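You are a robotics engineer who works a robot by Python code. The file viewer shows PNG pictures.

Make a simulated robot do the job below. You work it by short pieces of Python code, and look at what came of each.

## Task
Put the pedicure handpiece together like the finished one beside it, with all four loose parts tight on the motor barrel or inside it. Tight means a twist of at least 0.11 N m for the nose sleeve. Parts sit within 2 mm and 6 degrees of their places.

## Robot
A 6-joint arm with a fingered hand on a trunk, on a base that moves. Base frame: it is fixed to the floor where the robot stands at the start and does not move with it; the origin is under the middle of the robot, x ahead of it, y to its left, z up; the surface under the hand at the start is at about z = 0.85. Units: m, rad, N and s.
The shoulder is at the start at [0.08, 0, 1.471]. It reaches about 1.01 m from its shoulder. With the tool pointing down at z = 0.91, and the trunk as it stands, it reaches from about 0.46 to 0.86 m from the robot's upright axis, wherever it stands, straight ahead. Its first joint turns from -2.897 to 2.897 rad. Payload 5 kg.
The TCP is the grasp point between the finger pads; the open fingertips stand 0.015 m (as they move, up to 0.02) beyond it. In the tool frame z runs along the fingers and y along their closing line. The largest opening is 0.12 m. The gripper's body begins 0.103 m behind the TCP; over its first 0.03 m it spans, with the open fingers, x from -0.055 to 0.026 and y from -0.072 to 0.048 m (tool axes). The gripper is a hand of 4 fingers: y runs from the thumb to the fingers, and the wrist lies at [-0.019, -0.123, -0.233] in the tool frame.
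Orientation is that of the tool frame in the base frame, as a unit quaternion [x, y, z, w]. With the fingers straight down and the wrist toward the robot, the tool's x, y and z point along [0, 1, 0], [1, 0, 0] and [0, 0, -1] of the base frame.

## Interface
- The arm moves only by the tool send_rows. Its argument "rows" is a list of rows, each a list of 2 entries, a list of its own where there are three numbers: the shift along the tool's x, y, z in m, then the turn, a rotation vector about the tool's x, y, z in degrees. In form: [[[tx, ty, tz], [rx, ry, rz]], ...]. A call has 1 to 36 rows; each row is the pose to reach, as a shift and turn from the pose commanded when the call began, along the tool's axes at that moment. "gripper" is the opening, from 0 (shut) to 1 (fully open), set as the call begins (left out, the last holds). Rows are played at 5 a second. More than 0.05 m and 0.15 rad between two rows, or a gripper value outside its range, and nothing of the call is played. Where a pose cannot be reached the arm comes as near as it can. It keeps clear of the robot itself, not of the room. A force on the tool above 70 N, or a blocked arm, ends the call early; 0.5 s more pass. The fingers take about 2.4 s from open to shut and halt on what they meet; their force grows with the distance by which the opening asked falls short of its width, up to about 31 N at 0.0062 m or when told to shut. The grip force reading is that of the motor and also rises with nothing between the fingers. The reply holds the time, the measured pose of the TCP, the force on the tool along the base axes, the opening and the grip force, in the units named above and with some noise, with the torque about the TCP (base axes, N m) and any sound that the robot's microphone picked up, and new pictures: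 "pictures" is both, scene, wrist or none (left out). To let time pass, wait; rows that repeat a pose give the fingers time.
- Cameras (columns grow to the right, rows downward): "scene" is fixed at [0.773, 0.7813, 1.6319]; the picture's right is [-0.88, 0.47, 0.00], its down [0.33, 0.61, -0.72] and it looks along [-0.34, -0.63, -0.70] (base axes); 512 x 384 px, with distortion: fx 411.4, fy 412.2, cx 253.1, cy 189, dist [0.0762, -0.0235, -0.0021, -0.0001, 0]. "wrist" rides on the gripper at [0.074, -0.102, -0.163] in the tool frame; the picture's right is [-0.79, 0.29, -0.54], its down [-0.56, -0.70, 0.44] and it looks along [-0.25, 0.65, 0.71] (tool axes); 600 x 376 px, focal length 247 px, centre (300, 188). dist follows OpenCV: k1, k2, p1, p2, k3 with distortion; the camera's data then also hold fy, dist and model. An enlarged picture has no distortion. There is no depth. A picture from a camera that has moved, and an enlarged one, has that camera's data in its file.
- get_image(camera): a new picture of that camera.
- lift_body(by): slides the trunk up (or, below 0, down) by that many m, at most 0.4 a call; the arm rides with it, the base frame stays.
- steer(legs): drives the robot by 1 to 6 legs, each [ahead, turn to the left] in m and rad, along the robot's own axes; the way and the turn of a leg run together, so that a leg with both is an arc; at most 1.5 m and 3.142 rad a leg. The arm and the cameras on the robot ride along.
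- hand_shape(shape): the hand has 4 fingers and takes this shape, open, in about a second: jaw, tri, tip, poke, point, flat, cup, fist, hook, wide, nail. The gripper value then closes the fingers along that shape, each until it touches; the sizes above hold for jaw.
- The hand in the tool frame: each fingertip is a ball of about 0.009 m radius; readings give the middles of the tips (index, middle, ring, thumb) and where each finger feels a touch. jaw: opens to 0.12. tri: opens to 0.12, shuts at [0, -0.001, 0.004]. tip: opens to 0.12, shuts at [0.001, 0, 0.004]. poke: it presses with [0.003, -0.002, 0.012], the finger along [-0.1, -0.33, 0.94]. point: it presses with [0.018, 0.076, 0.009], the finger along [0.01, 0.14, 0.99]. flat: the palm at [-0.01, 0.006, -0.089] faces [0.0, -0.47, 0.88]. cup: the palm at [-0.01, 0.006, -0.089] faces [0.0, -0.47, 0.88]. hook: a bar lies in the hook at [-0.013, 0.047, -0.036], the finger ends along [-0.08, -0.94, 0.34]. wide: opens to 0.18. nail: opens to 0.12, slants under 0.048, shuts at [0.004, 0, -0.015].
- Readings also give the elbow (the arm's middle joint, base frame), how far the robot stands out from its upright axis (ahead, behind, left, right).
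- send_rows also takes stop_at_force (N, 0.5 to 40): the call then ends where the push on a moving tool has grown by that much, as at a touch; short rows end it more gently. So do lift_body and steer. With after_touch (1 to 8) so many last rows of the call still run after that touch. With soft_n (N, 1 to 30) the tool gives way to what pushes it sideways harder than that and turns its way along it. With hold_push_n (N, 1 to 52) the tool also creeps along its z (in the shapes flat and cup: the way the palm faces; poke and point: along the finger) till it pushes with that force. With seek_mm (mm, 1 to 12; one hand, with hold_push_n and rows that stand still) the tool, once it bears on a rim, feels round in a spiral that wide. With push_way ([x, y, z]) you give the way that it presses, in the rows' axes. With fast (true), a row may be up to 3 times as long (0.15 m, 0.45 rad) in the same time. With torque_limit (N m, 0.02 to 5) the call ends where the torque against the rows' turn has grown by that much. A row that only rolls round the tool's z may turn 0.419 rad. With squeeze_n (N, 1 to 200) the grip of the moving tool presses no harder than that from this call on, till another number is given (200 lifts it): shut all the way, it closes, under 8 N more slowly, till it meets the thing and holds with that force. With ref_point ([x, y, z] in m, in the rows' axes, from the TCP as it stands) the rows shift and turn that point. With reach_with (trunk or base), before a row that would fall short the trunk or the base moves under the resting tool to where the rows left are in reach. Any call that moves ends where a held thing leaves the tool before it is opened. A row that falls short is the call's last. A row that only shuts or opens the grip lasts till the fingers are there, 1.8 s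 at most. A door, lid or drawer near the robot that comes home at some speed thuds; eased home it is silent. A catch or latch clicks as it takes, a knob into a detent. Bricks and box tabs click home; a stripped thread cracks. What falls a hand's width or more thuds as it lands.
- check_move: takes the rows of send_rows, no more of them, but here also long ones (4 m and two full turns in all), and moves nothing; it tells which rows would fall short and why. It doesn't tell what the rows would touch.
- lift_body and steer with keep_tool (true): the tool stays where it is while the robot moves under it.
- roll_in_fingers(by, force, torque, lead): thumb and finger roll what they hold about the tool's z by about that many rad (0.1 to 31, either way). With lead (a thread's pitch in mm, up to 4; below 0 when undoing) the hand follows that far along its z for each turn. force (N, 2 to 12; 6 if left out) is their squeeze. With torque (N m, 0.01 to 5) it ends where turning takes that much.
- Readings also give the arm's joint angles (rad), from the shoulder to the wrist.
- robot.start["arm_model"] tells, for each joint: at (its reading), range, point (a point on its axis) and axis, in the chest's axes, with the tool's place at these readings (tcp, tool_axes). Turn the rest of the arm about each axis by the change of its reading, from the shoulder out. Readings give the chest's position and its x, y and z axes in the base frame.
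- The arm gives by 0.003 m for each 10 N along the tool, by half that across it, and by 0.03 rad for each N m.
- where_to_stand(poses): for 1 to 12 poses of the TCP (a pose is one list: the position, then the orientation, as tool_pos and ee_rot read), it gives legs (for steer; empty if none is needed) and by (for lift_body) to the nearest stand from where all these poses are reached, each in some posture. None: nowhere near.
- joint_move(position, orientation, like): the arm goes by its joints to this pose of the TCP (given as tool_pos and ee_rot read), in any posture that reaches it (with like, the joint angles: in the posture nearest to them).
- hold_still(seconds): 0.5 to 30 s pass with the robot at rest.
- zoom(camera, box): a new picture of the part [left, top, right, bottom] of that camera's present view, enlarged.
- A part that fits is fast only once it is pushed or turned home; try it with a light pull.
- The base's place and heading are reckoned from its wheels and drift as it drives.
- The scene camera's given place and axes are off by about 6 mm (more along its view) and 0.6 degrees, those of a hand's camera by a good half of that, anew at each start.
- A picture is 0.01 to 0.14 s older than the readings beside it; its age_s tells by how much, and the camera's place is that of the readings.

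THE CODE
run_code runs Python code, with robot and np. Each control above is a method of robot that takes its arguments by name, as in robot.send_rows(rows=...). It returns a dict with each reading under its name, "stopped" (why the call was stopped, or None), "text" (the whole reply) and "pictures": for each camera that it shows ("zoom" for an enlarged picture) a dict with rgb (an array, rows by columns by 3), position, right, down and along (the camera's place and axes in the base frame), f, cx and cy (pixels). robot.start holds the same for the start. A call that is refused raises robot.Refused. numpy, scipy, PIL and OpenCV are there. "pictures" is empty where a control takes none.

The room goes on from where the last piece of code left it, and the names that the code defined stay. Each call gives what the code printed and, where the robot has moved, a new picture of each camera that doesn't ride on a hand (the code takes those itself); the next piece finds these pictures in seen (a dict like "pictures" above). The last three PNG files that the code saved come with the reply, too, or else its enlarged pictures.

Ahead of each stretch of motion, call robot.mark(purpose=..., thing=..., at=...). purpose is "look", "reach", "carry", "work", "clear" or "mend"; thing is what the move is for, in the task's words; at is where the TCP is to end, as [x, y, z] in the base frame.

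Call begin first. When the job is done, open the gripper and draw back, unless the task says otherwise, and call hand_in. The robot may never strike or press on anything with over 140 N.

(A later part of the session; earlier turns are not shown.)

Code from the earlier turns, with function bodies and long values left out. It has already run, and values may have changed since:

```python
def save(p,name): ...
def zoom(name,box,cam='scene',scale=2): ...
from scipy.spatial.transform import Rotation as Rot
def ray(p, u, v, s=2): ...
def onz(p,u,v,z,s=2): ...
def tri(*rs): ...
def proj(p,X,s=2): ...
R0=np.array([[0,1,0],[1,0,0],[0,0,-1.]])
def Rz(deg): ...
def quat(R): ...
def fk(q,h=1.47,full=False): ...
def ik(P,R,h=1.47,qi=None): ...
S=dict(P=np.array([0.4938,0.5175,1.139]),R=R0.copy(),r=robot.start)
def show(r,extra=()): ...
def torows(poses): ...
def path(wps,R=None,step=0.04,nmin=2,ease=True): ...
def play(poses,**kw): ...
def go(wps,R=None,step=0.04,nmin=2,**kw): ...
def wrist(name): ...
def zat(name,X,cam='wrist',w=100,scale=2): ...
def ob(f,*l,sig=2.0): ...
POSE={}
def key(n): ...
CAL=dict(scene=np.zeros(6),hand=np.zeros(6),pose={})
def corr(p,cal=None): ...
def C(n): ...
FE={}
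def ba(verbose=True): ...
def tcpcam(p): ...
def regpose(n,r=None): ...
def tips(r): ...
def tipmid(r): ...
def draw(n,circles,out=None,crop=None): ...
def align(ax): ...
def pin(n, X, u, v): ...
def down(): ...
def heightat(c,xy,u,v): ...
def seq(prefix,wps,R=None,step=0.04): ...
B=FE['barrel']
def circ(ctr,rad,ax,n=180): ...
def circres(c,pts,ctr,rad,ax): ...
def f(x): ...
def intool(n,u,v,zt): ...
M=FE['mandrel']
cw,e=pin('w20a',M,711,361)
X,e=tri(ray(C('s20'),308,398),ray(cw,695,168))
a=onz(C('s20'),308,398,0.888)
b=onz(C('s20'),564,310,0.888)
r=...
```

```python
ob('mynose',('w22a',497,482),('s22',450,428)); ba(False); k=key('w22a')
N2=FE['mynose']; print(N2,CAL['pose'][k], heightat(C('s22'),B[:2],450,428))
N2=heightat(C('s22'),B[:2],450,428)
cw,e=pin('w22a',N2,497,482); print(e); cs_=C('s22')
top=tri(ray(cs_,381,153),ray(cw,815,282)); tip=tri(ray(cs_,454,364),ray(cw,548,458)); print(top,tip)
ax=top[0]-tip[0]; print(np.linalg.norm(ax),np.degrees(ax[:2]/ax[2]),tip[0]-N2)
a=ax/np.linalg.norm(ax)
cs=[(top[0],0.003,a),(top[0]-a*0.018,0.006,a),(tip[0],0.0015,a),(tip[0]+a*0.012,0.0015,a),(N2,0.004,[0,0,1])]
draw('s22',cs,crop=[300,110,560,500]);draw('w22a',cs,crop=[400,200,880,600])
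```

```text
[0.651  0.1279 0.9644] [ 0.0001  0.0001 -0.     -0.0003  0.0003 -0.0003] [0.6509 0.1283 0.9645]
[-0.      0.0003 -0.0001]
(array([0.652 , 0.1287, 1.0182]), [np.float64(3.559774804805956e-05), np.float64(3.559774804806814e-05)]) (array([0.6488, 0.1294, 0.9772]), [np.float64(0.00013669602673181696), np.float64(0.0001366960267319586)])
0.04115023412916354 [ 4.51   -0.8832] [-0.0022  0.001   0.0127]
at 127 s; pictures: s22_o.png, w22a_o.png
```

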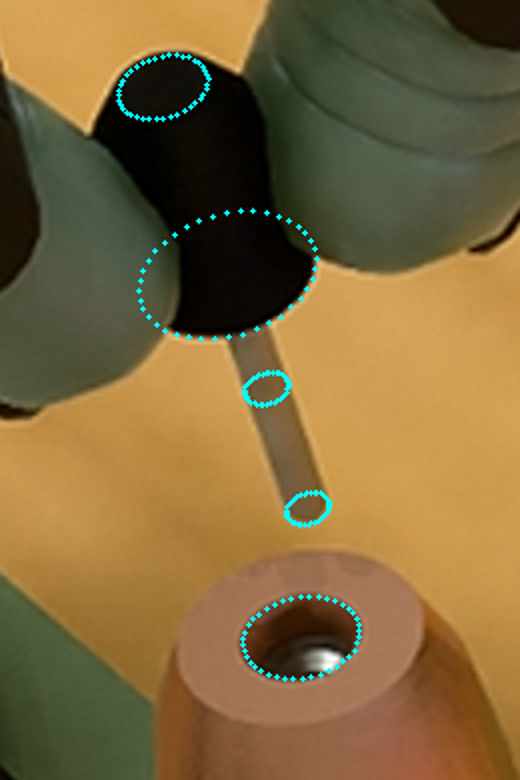

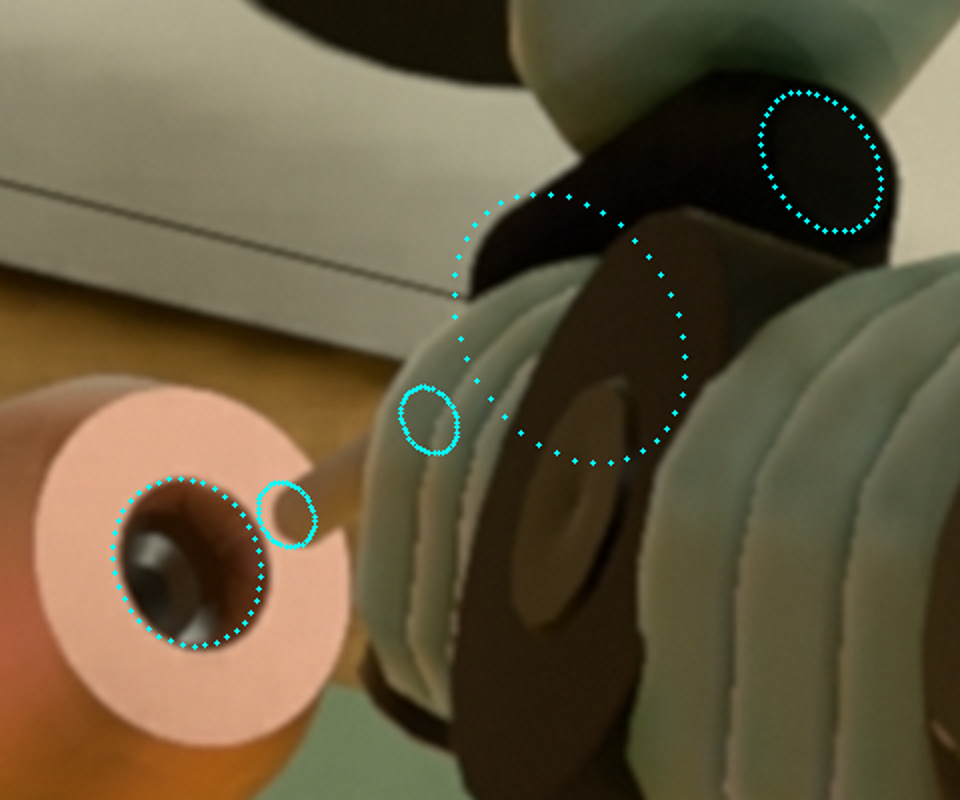

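```python
print(proj(cw,N2-[0,0,0.0045]),proj(cs_,N2-[0,0,0.0045]))
Pt=POSE[k][0]+CAL['pose'][k][3:]+e
Ra=align(ax); off=tip[0]-Pt
newP=N2+[0,0,0.0025]-Ra@off; print(newP-Pt)
r=go([S['P']+newP-Pt],R=Ra@S['R'],step=0.004)
zat('w23a',N2+[0,0,0.018],w=100); regpose('w23a'); print(POSE[key('w23a')][0],newP)
zat('s23',N2+[0,0,0.015],cam='scene',w=64)
```

```text
[474.8115 494.7778] [455.3454 450.8518]
[-0.0006 -0.0005 -0.0102]
t 128.1 pos [0.6468, 0.1267, 1.0027] cmd [0.6494 0.1265 1.0038] rot [-0.8915 -7.3748 -0.3242] F [-0.1, -0.4, 0.6] T [0.04, 0.02, 0.0] open 0.0073 gf 15.6 stopped None
    fingertips: [[0.0019, 0.0115, 0.0055], [-0.0116, -0.0017, -0.0691], [-0.0327, -0.0058, -0.0778], [-0.0004, -0.0115, 0.003]]
    touch: [[0.0014, 0.0059, 0.0033], -, -, [0.0001, -0.0054, 0.0034]]
    joints allow a turn about the tool's z of: [1.047, -1.571]
w23a 1475.3 389.5 -155.2 (376, 600, 3)
[0.6478 0.1268 1.0018] [0.6496 0.1289 1.0023]
s23 3297.6 974.6 95.9 (384, 512, 3)
at 128 s; pictures: scene, w23a.png, s23.png
```

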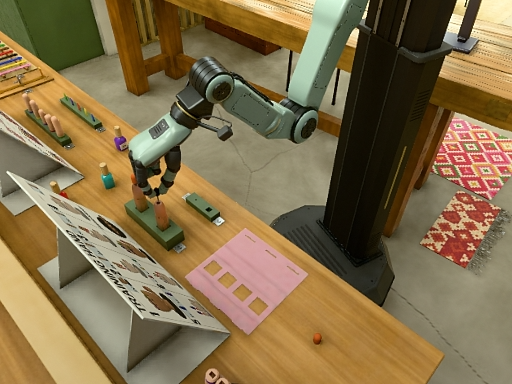

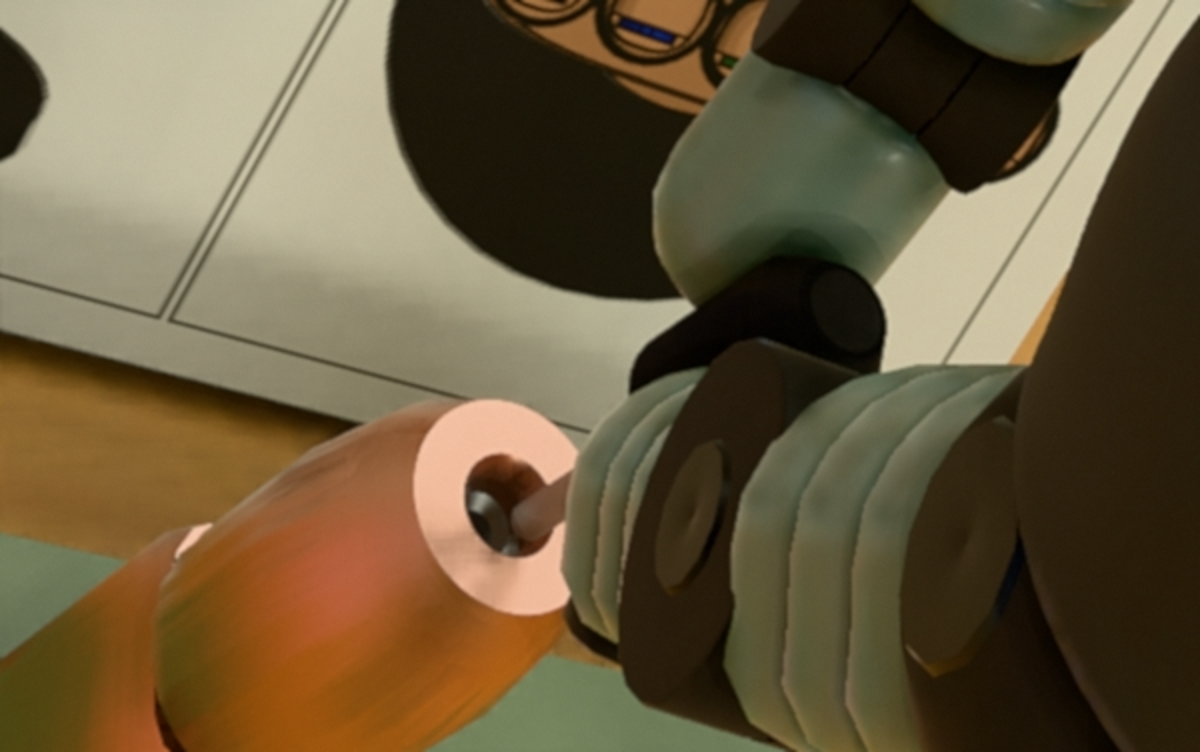

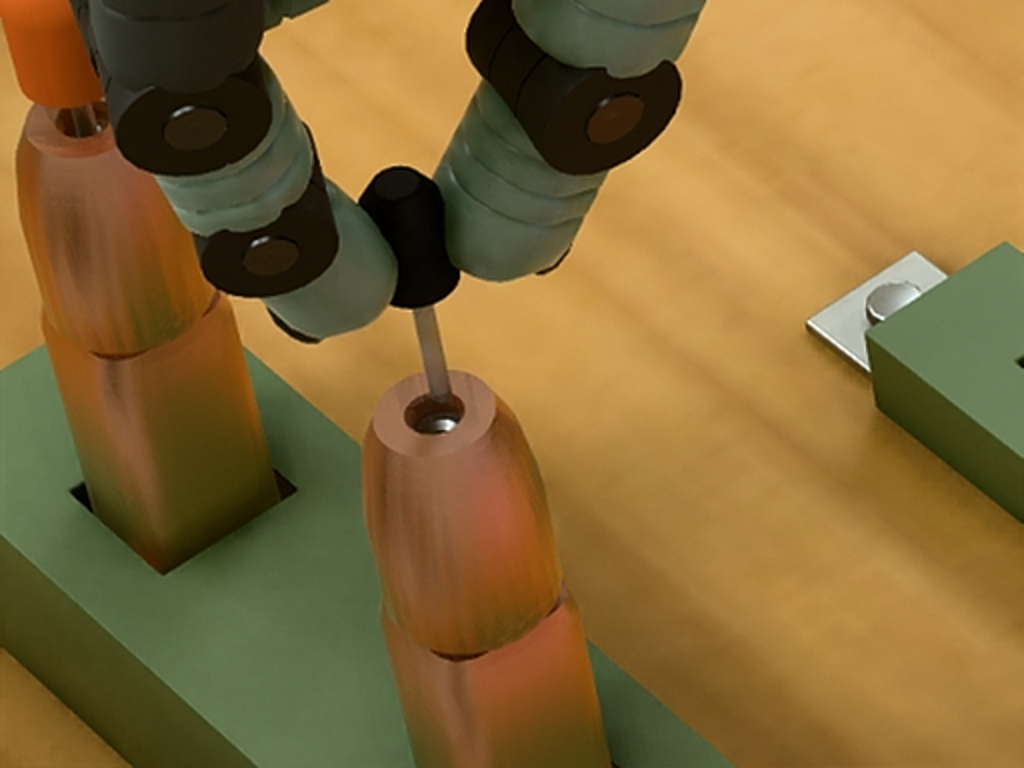

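```python
cw,e=pin('w23a',N2,506,505); print(e); cs_,e2=pin('s23',N2,434,413); print(e2)
top=tri(ray(cs_,398,183),ray(cw,844,310)); tip=tri(ray(cs_,441,395),ray(cw,524,524)); print(top,tip)
ax=top[0]-tip[0]; print(np.linalg.norm(ax),np.degrees(ax[:2]/ax[2]),tip[0]-N2)
```

```text
[ 0.0001  0.001  -0.0003]
[-0.0001 -0.0001  0.0001]
(array([0.6489, 0.1276, 1.0078]), [np.float64(0.00016054047624757887), np.float64(0.00016054047624746706)]) (array([0.6492, 0.1271, 0.9662]), [np.float64(5.9563532471744725e-06), np.float64(5.9563532474735505e-06)])
0.04158460161226692 [-0.4822  0.7214] [-0.0017 -0.0012  0.0017]
at 128 s; pictures: none, as the robot has not moved
```

```python
P=S['P']+[0.0017,0.0012,0]
r=play([(P+[0,0,-0.0005],S['R']),(P+[0,0,-0.002],S['R']),(P+[0,0,-0.0035],S['R'])],stop_at_force=3)
zat('w24a',N2+[0,0,0.018],w=100); regpose('w24a'); print(POSE[key('w24a')][0])
zat('s24',N2+[0,0,0.015],cam='scene',w=64)
```

```text
t 129.0 pos [0.6514, 0.1282, 1.0002] cmd [0.6511 0.1277 1.0003] rot [-0.8915 -7.3748 -0.3242] F [-0.2, -0.5, 0.0] T [0.0, 0.02, 0.0] open 0.0073 gf 16.0 stopped None
    fingertips: [[0.0019, 0.0115, 0.0055], [-0.0116, -0.0017, -0.0691], [-0.0327, -0.0058, -0.0778], [-0.0004, -0.0115, 0.003]]
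    touch: [[0.0018, 0.0059, 0.0039], -, -, [-0.0002, -0.0049, 0.0041]]
    joints allow a turn about the tool's z of: [1.047, -1.571]
w24a 1475.3 383.6 -173.1 (376, 600, 3)
[0.651  0.1274 0.9994]
s24 3297.6 974.6 95.9 (384, 512, 3)
at 129 s; pictures: scene, w24a.png, s24.png
```

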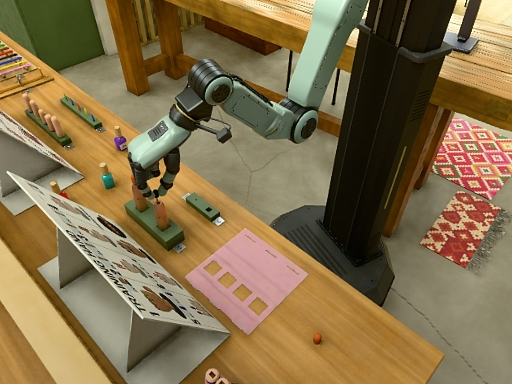

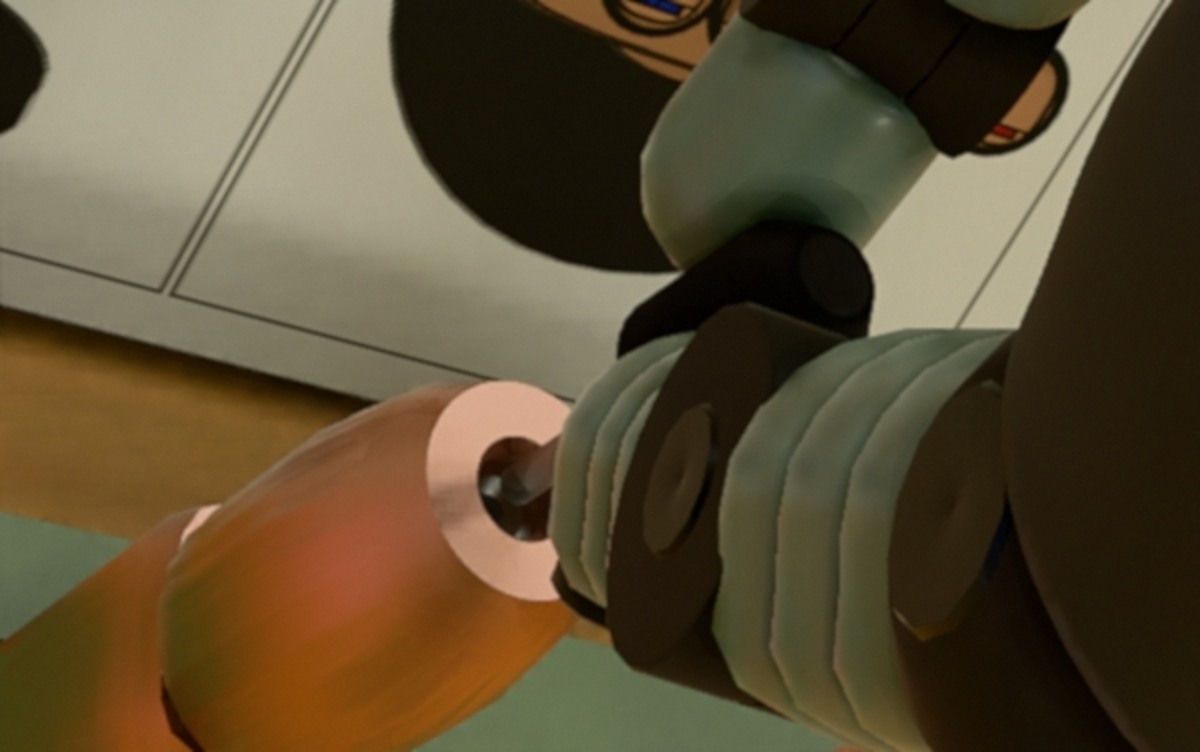

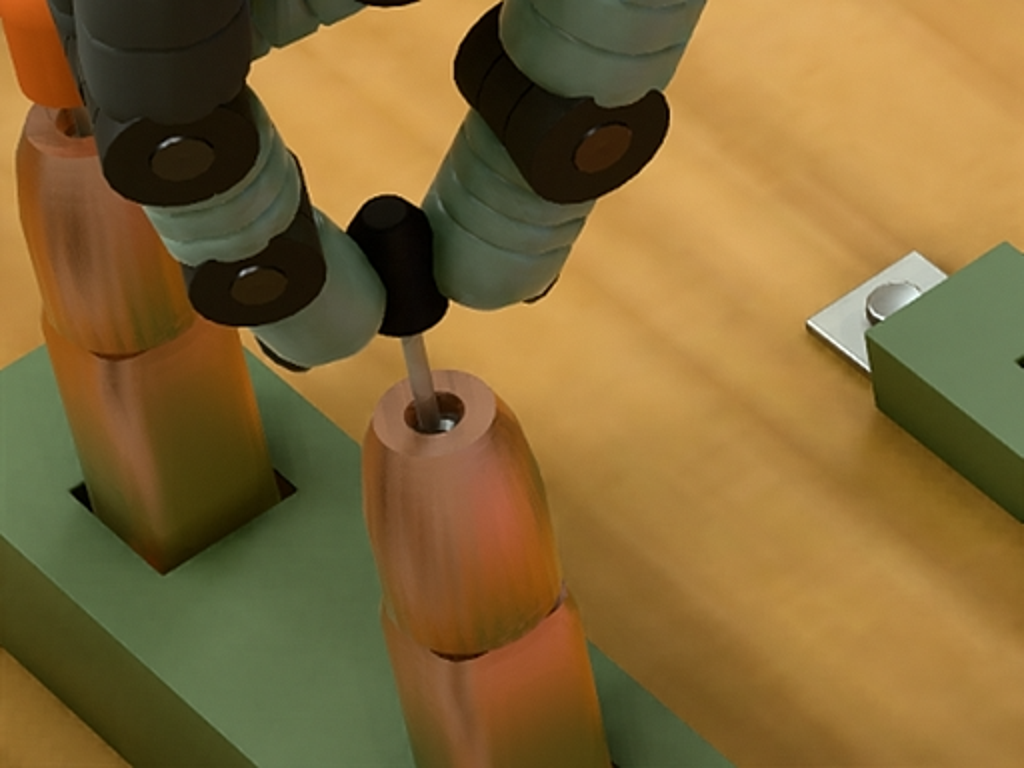

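```python
cw,e=pin('w24a',N2,520,489); print(e); cs_,e2=pin('s24',N2,434,413)
top=tri(ray(cs_,386,212),ray(cw,832,274)); tip=tri(ray(cs_,429,424),ray(cw,512,488)); print(top,tip)
ax=top[0]-tip[0]; print(np.linalg.norm(ax),np.degrees(ax[:2]/ax[2]),tip[0]-N2)
```

```text
[-0.0006  0.0016 -0.0011]
(array([0.6515, 0.1287, 1.0044]), [np.float64(0.00013954258087549328), np.float64(0.00013954258087534946)]) (array([0.6519, 0.1282, 0.9626]), [np.float64(6.031281017864617e-06), np.float64(6.0312810176668e-06)])
0.04175763950945689 [-0.5985  0.7418] [ 0.001  -0.0002 -0.0019]
at 129 s; pictures: none, as the robot has not moved
```

```python
P=S['P']+[-0.0007,0.0001,0]
r=play([(P+[0,0,-z],S['R']) for z in (0.0005,0.002,0.0035,0.005,0.007,0.009,0.011,0.013,0.015)],stop_at_force=4)
zat('w25a',N2+[0,0,0.015],w=100); regpose('w25a'); print(POSE[key('w25a')][0])
zat('s25',N2+[0,0,0.015],cam='scene',w=64)
```

```text
t 131.1 pos [0.6493, 0.1284, 0.9857] cmd [0.6504 0.1278 0.9853] rot [-0.892  -7.5417 -0.4055] F [-0.2, 0.6, 1.8] T [0.01, -0.04, 0.0] open 0.0071 gf 16.1 stopped None
    fingertips: [[0.0019, 0.0115, 0.0055], [-0.0116, -0.0017, -0.0691], [-0.0327, -0.0058, -0.0778], [-0.0004, -0.0115, 0.003]]
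    touch: [[0.0011, 0.0058, 0.004], -, -, [0.0006, -0.0053, 0.003]]
    joints allow a turn about the tool's z of: [1.222, -1.745]
    heard: snap
w25a 1475.3 329.8 -137.3 (376, 600, 3)
[0.6494 0.1288 0.9859]
s25 3297.6 974.6 95.9 (384, 512, 3)
at 131 s; pictures: scene, w25a.png, s25.png
```

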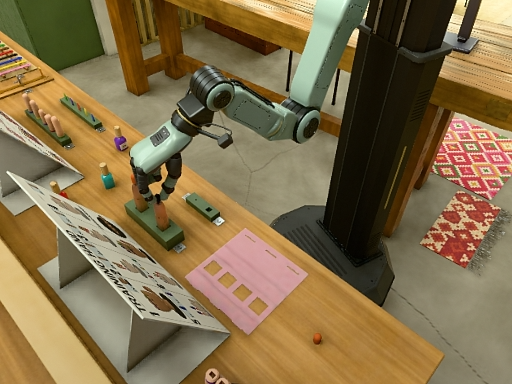

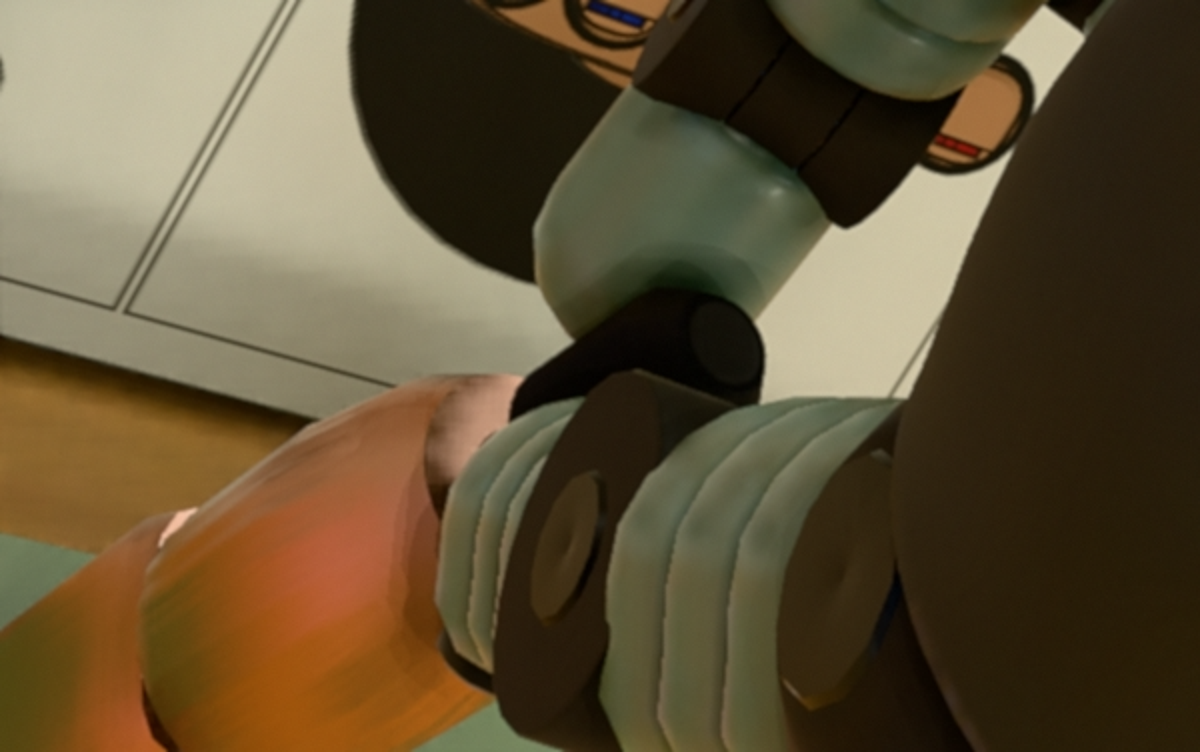

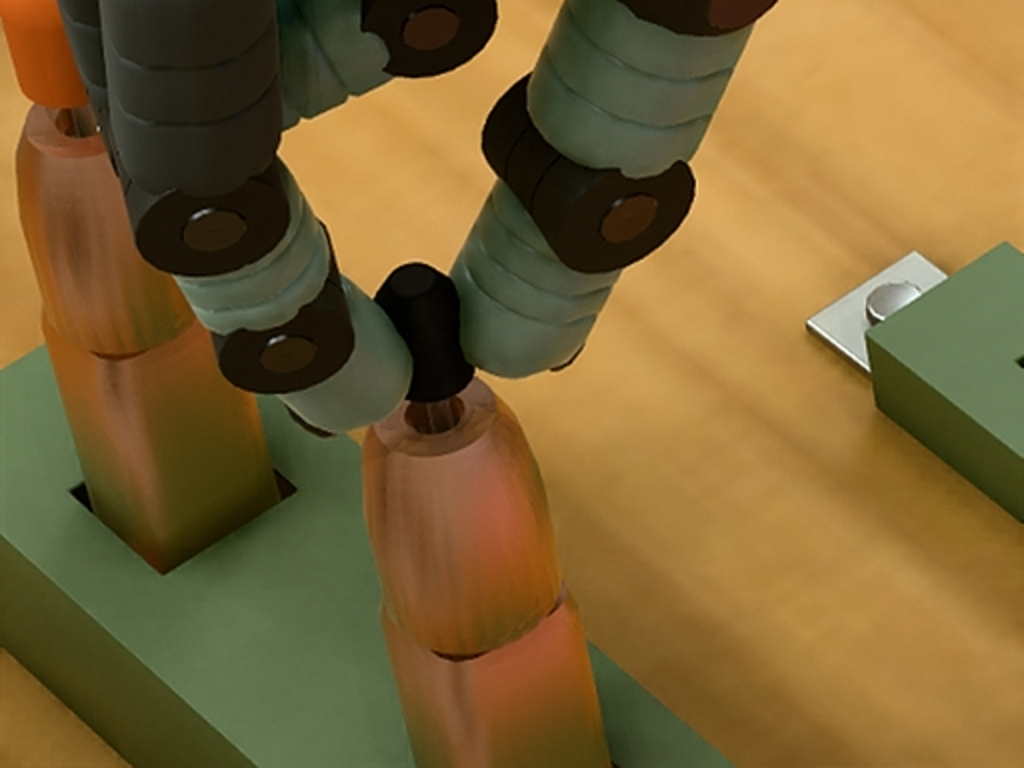

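```python
print(heightat(C('s25'),N2[:2],412,280))
robot.mark(purpose='work',thing='mandrel',at=[0.650,0.128,0.985])
P=S['P'].copy()
r=play([(P+[0,0,-z],S['R']) for z in (0.002,0.004,0.006,0.007)],stop_at_force=10)
zat('s26',N2+[0,0,0.015],cam='scene',w=64)
P=S['P'].copy()
r=play([(P+[0,0,z],S['R']) for z in (0.002,0.004,0.006,0.008,0.009,0.009,0.009)])
zat('s27',N2+[0,0,0.015],cam='scene',w=64)
```

```text
[0.6501 0.1285 0.9902]
t 132.7 pos [0.6499, 0.1284, 0.9853] cmd [0.6499 0.1284 0.9853] rot [-0.8108 -7.9459 -0.5676] F [0.7, -1.1, 3.8] T [0.01, 0.0, -0.01] open 0.0071 gf 15.6 stopped stopped in row 4: the force on the tool changed by as much as was asked; the commanded pose now lies on the row's line, as far along as the tool got
    fingertips: [[0.0019, 0.0115, 0.0055], [-0.0116, -0.0017, -0.0691], [-0.0327, -0.0058, -0.0778], [-0.0004, -0.0115, 0.003]]
    touch: [[0.0017, 0.0051, 0.0042], -, -, [0.0003, -0.0052, 0.0044]]
    joints allow a turn about the tool's z of: [1.222, -1.745]
    stopped in row 4: the force on the tool changed by as much as was asked; the commanded pose now lies on the row's line, as far along as the tool got
s26 3297.6 974.6 95.9 (384, 512, 3)
t 134.1 pos [0.6504, 0.1286, 0.9911] cmd [0.6499 0.1284 0.9943] rot [-1.0543 -7.2182 -0.4055] F [-0.2, -0.1, -2.0] T [-0.01, 0.0, -0.02] open 0.0072 gf 16.0 stopped None
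    mean force: [-0.41, 0.18, -1.69]
    fingertips: [[0.0019, 0.0115, 0.0055], [-0.0116, -0.0017, -0.0691], [-0.0327, -0.0058, -0.0778], [0.0011, -0.0133, 0.003]]
    touch: [[0.0009, 0.0063, 0.0041], -, -, [-0.0004, -0.006, 0.0043]]
    joints allow a turn about the tool's z of: [1.047, -1.571]
s27 3297.6 974.6 95.9 (384, 512, 3)
at 134 s; pictures: scene, s26.png, s27.png
```

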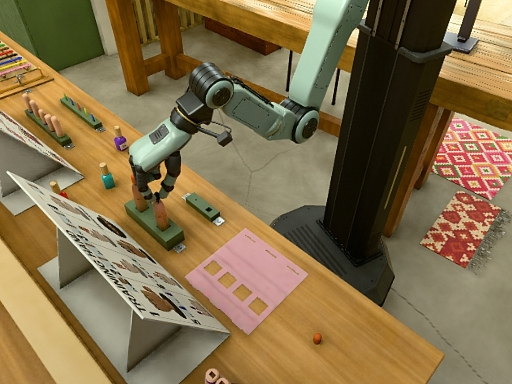

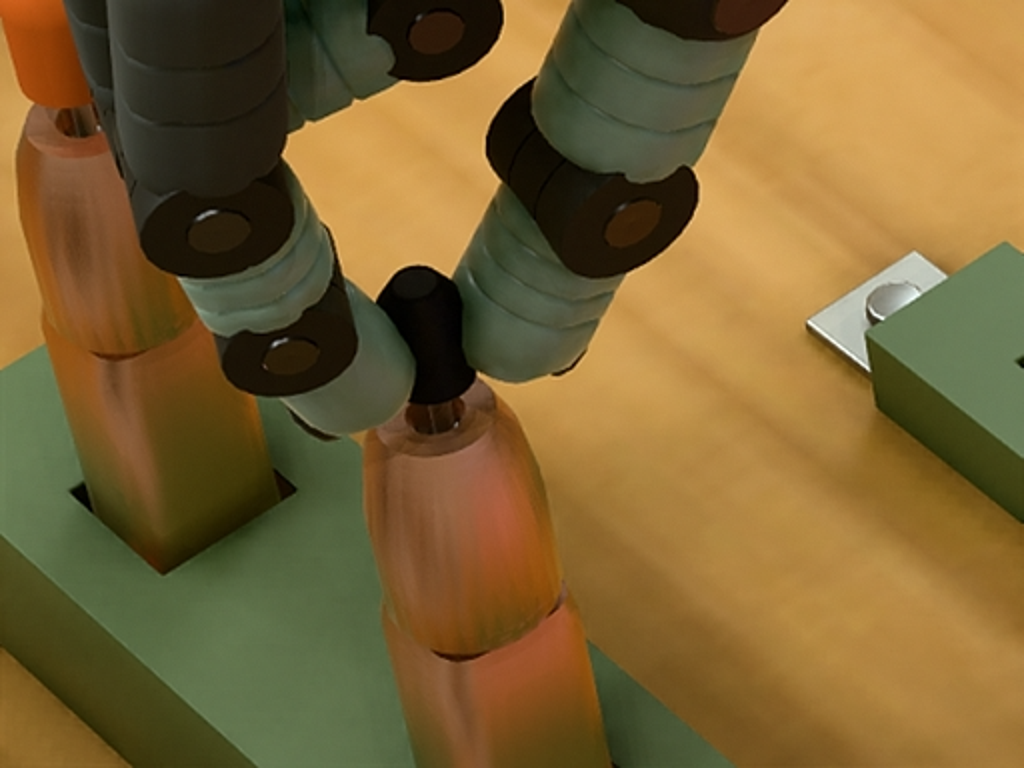

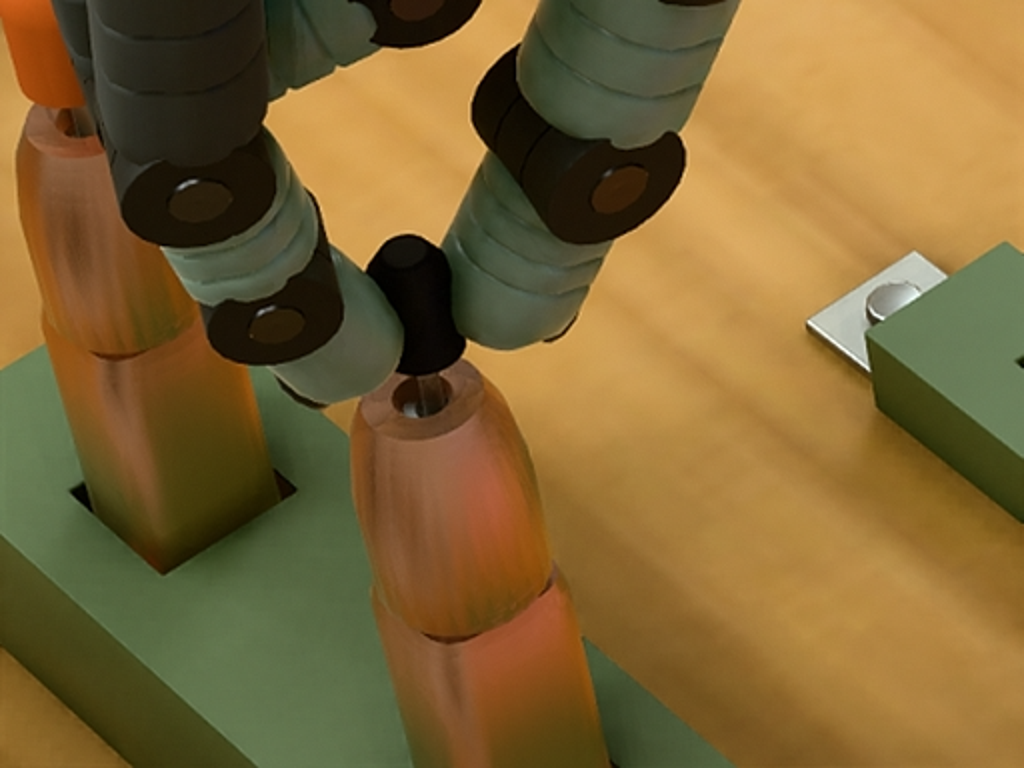

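```python
P=S['P'].copy()
r=play([(P+[0,0,-z],S['R']) for z in (0.002,0.005,0.008,0.010,0.012,0.014,0.016)],stop_at_force=9)
zat('s28',N2+[0,0,0.015],cam='scene',w=64)
zat('s28cap',FE['capbase']+[0,0,0.01],cam='scene',w=64)
cd=C('d'); cb=FE['capbase']; print(cb,heightat(cd,cb[:2],521,368))
```

```text
t 136.0 pos [0.6483, 0.1284, 0.9856] cmd [0.6483 0.1284 0.9856] rot [-1.1353 -7.4608 -0.4055] F [-0.6, 0.5, 2.4] T [0.02, -0.03, 0.02] open 0.0073 gf 16.2 stopped stopped in row 7: the force on the tool changed by as much as was asked; the commanded pose now lies on the row's line, as far along as the tool got
    fingertips: [[0.0019, 0.0115, 0.0055], [-0.0116, -0.0017, -0.0691], [-0.0327, -0.0058, -0.0778], [0.0011, -0.0133, 0.003]]
    touch: [[0.0007, 0.0064, 0.0045], -, -, [0.0003, -0.0065, 0.0044]]
    joints allow a turn about the tool's z of: [1.222, -1.745]
    stopped in row 7: the force on the tool changed by as much as was asked; the commanded pose now lies on the row's line, as far along as the tool got
s28 3297.6 974.6 95.9 (384, 512, 3)
s28cap 3320.0 -302.5 -1012.7 (384, 512, 3)
[0.4778 0.5179 0.8497] [0.4786 0.5171 0.8635]
at 136 s; pictures: scene, s28.png, s28cap.png
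```

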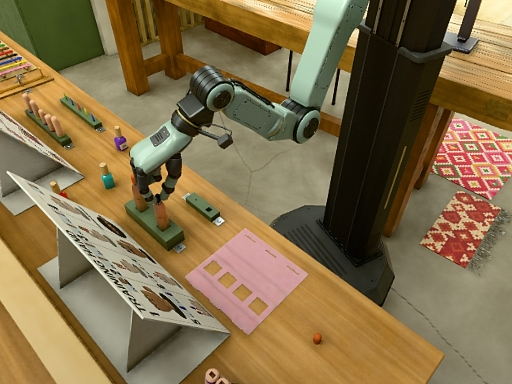

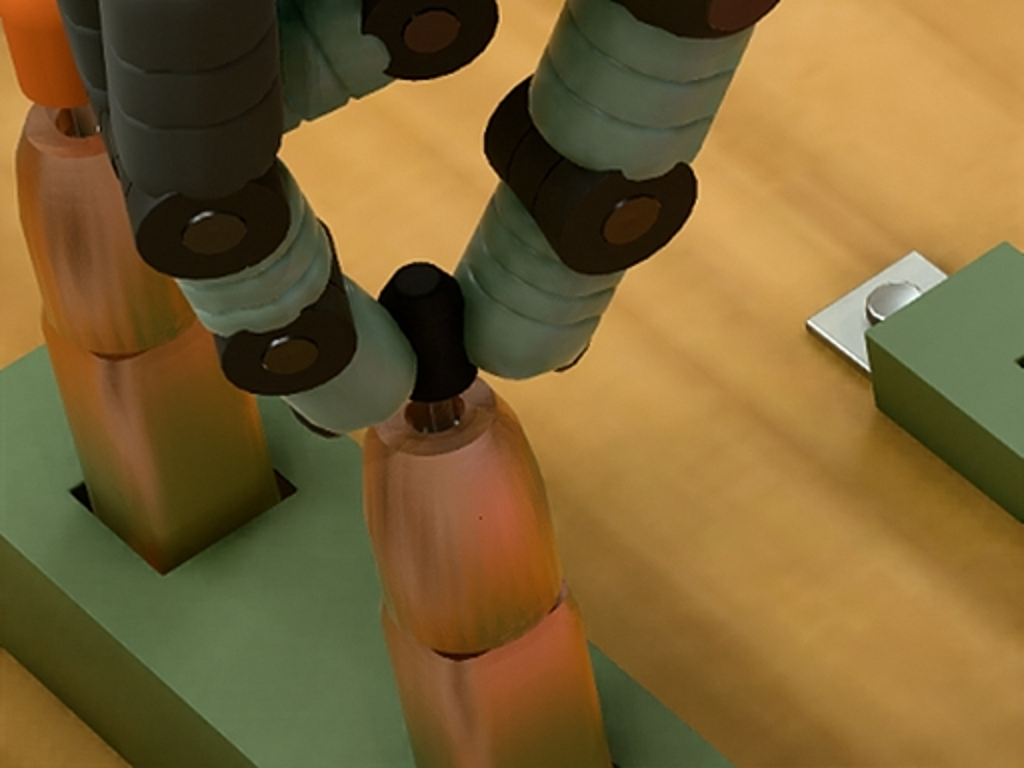

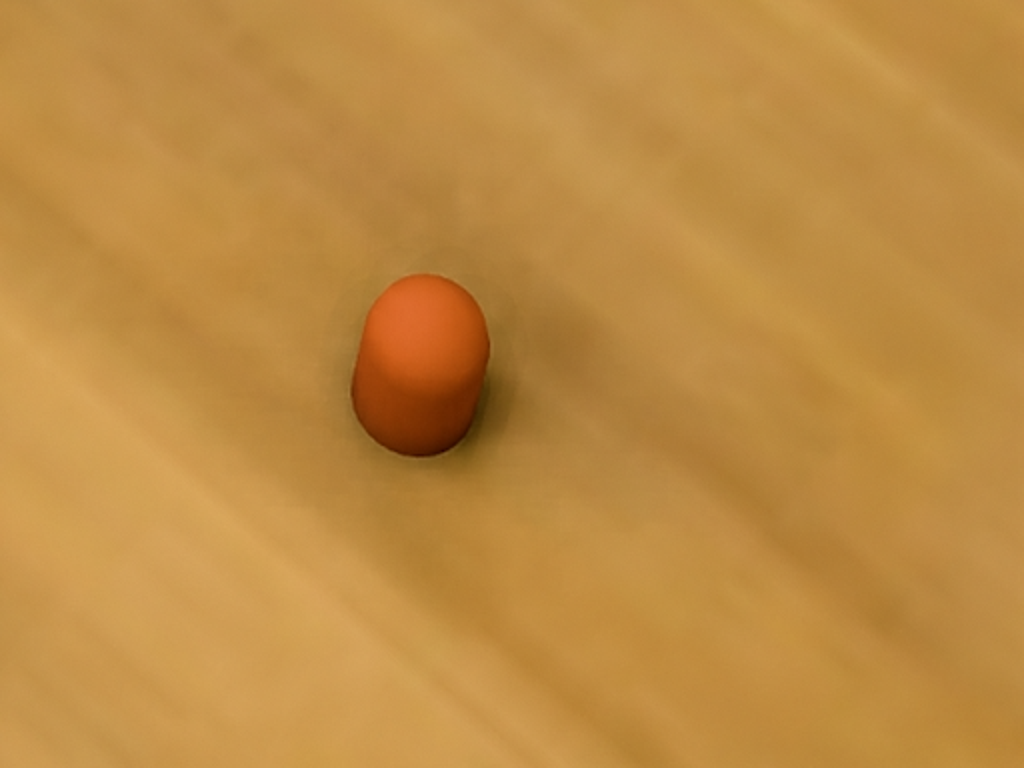

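```python
robot.mark(purpose='clear',thing='mandrel',at=[0.649,0.128,1.015])
P=S['P'].copy()
r=play([(P+[0,0,z],S['R']) for z in (0.0,0.003,0.011,0.022,0.032)],gripper=0.24)
zat('s29',N2+[0,0,0.015],cam='scene',w=64)
CP=FE['capbase'].copy()
robot.mark(purpose='reach',thing='abrasive cap',at=[CP[0],CP[1],0.866])
RC=Rot.from_euler('y',-2,degrees=True).as_matrix()@R0
ps=path([[0.60,0.21,1.015],[0.50,0.45,0.96],[CP[0],CP[1]-0.001,0.897]],R=RC,step=0.042)
print(robot.check_move(rows=torows(ps))['text'])
r=play(ps)
zat('w30a',CP+[0,0,0.02],w=100); regpose('w30a'); print(POSE[key('w30a')][0])
zat('s30',CP+[0,0,0.01],cam='scene',w=64)
zat('s30b',N2+[0.01,-0.03,0.01],cam='scene',w=64)
```

```text
t 138.5 pos [0.6506, 0.1287, 1.0157] cmd [0.6483 0.1284 1.0176] rot [-1.1353 -7.4608 -0.4055] F [-0.9, -1.0, 0.1] T [0.04, 0.0, 0.0] open 0.0297 gf 0.1 stopped None
    fingertips: [[0.0012, 0.0229, 0.0046], [-0.0126, -0.0047, -0.0564], [-0.0329, -0.0096, -0.0647], [0.0006, -0.0241, 0.0028]]
    joints allow a turn about the tool's z of: [1.047, -1.571]
s29 3297.6 974.6 95.9 (384, 512, 3)
every row is in reach
fingertips at the last pose, as now bent (base frame): [[0.505, 0.519, 0.892], [0.475, 0.506, 0.952], [0.471, 0.485, 0.961], [0.457, 0.518, 0.892]]
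t 142.0 pos [0.4828, 0.5177, 0.8966] cmd [0.4778 0.5169 0.897 ] rot [ 0.081  -2.0258 -0.4862] F [0.2, 0.2, 0.0] T [-0.01, -0.02, -0.02] open 0.0297 gf 0.1 stopped None
    fingertips: [[0.0012, 0.0229, 0.0046], [-0.0126, -0.0047, -0.0564], [-0.0329, -0.0096, -0.0647], [0.0006, -0.0241, 0.0028]]
    joints allow a turn about the tool's z of: [1.047, -2.618]
w30a 1475.3 413.4 -202.9 (376, 600, 3)
[0.4807 0.5176 0.8969]
s30 3320.0 -302.5 -1012.7 (384, 512, 3)
s30b 3303.1 1046.9 135.7 (384, 512, 3)
at 142 s; pictures: scene, w30a.png, s30.png, s30b.png
```

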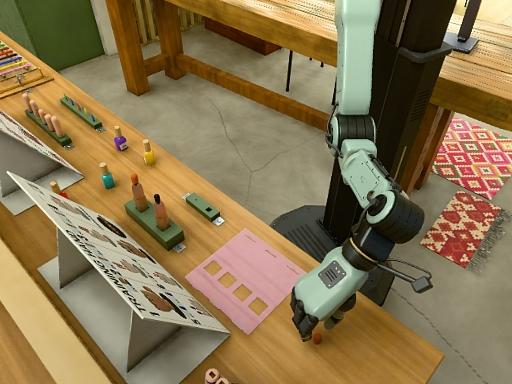

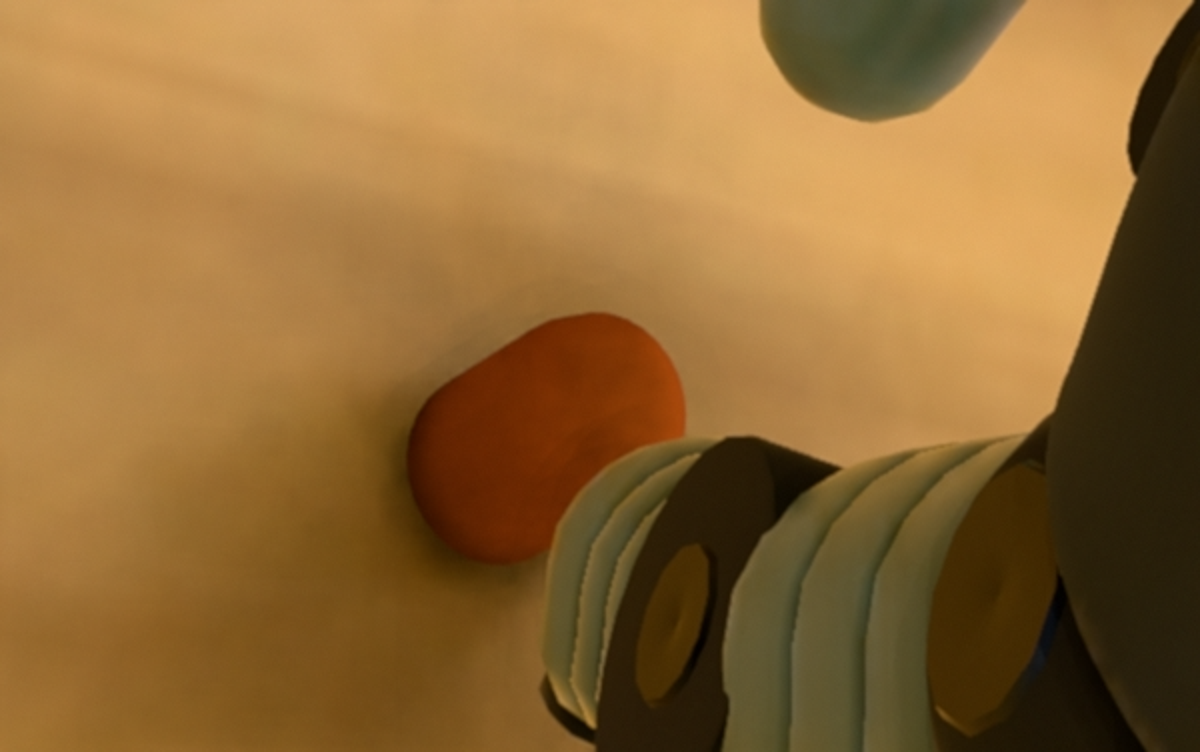

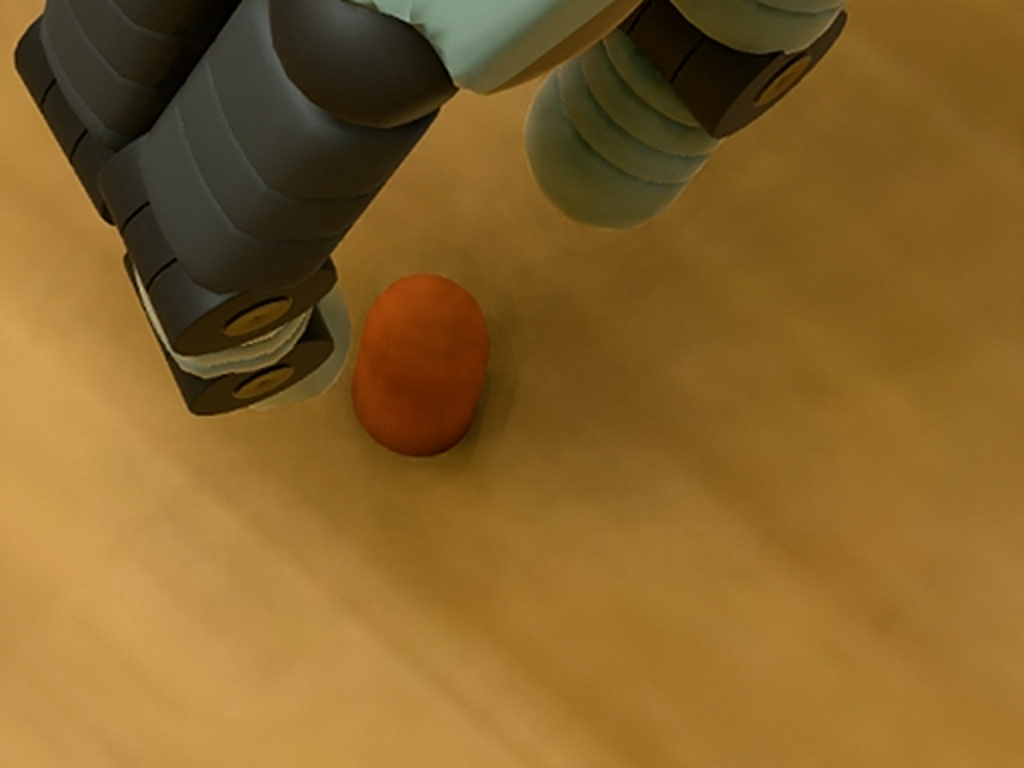

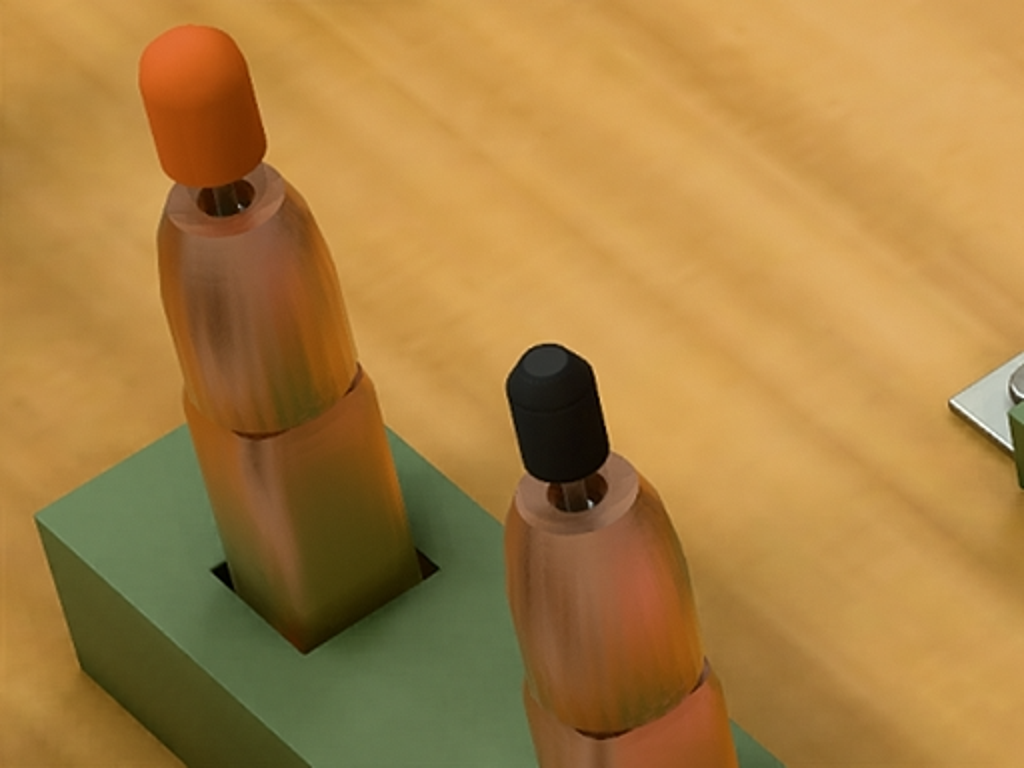

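```python
cw=C('w30a'); cs_=C('s30'); Pt=POSE[key('w30a')][0]
a=tri(ray(cs_,416,397),ray(cw,490,474)); b=tri(ray(cs_,426,337),ray(cw,592,407)); print(a,b,Pt)
print(onz(cw,490,474,0.85),onz(cs_,416,397,0.85))
X=onz(cw,490,474,0.85)
cs=[(X,0.0077,[0,0,1]),(X+[0,0,0.015],0.0077,[0,0,1]),(X+[0,0,0.021],0.003,[0,0,1])]
draw('w30a',cs,crop=[360,270,760,600])
print(heightat(C('s30b'),N2[:2],546,360))
```

```text
(array([0.4785, 0.5178, 0.849 ]), [np.float64(4.6903265940020366e-05), np.float64(4.690326593983913e-05)]) (array([0.4792, 0.5179, 0.8653]), [np.float64(7.115054236817084e-05), np.float64(7.115054236783686e-05)]) [0.4807 0.5176 0.8969]
[0.478  0.5181 0.85  ] [0.4789 0.5182 0.85  ]
[0.6511 0.1283 0.9905]
at 142 s; pictures: w30a_o.png
```

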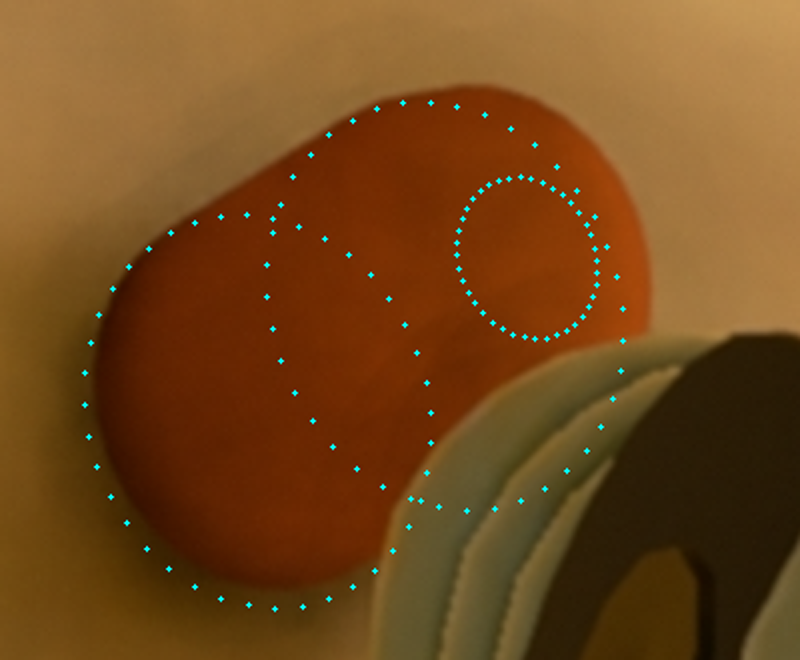

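```python
CP=np.array([0.4789,0.518,0.85])
r=go([S['P']+[-0.0018,-0.0003,-0.03]],step=0.012,stop_at_force=4)
print(tipmid(r))
zat('w31a',CP+[0,0,0.012],w=100); regpose('w31a'); print(POSE[key('w31a')][0])
zat('s31',CP+[0,0,0.01],cam='scene',w=64)
```

```text
t 143.7 pos [0.4795, 0.518, 0.8674] cmd [0.476  0.5166 0.867 ] rot [ 0.     -2.2688 -0.4862] F [-0.7, -0.1, 0.4] T [0.02, 0.0, 0.0] open 0.0297 gf 0.0 stopped None
    fingertips: [[0.0012, 0.0229, 0.0046], [-0.0126, -0.0047, -0.0564], [-0.0329, -0.0096, -0.0647], [0.0006, -0.0241, 0.0028]]
    joints allow a turn about the tool's z of: [1.047, -2.618]
[0.4791 0.5189 0.8637]
w31a 1475.3 335.8 -131.3 (376, 600, 3)
[0.4789 0.5164 0.8668]
s31 3320.0 -294.7 -1020.5 (384, 512, 3)
at 144 s; pictures: scene, w31a.png, s31.png
```

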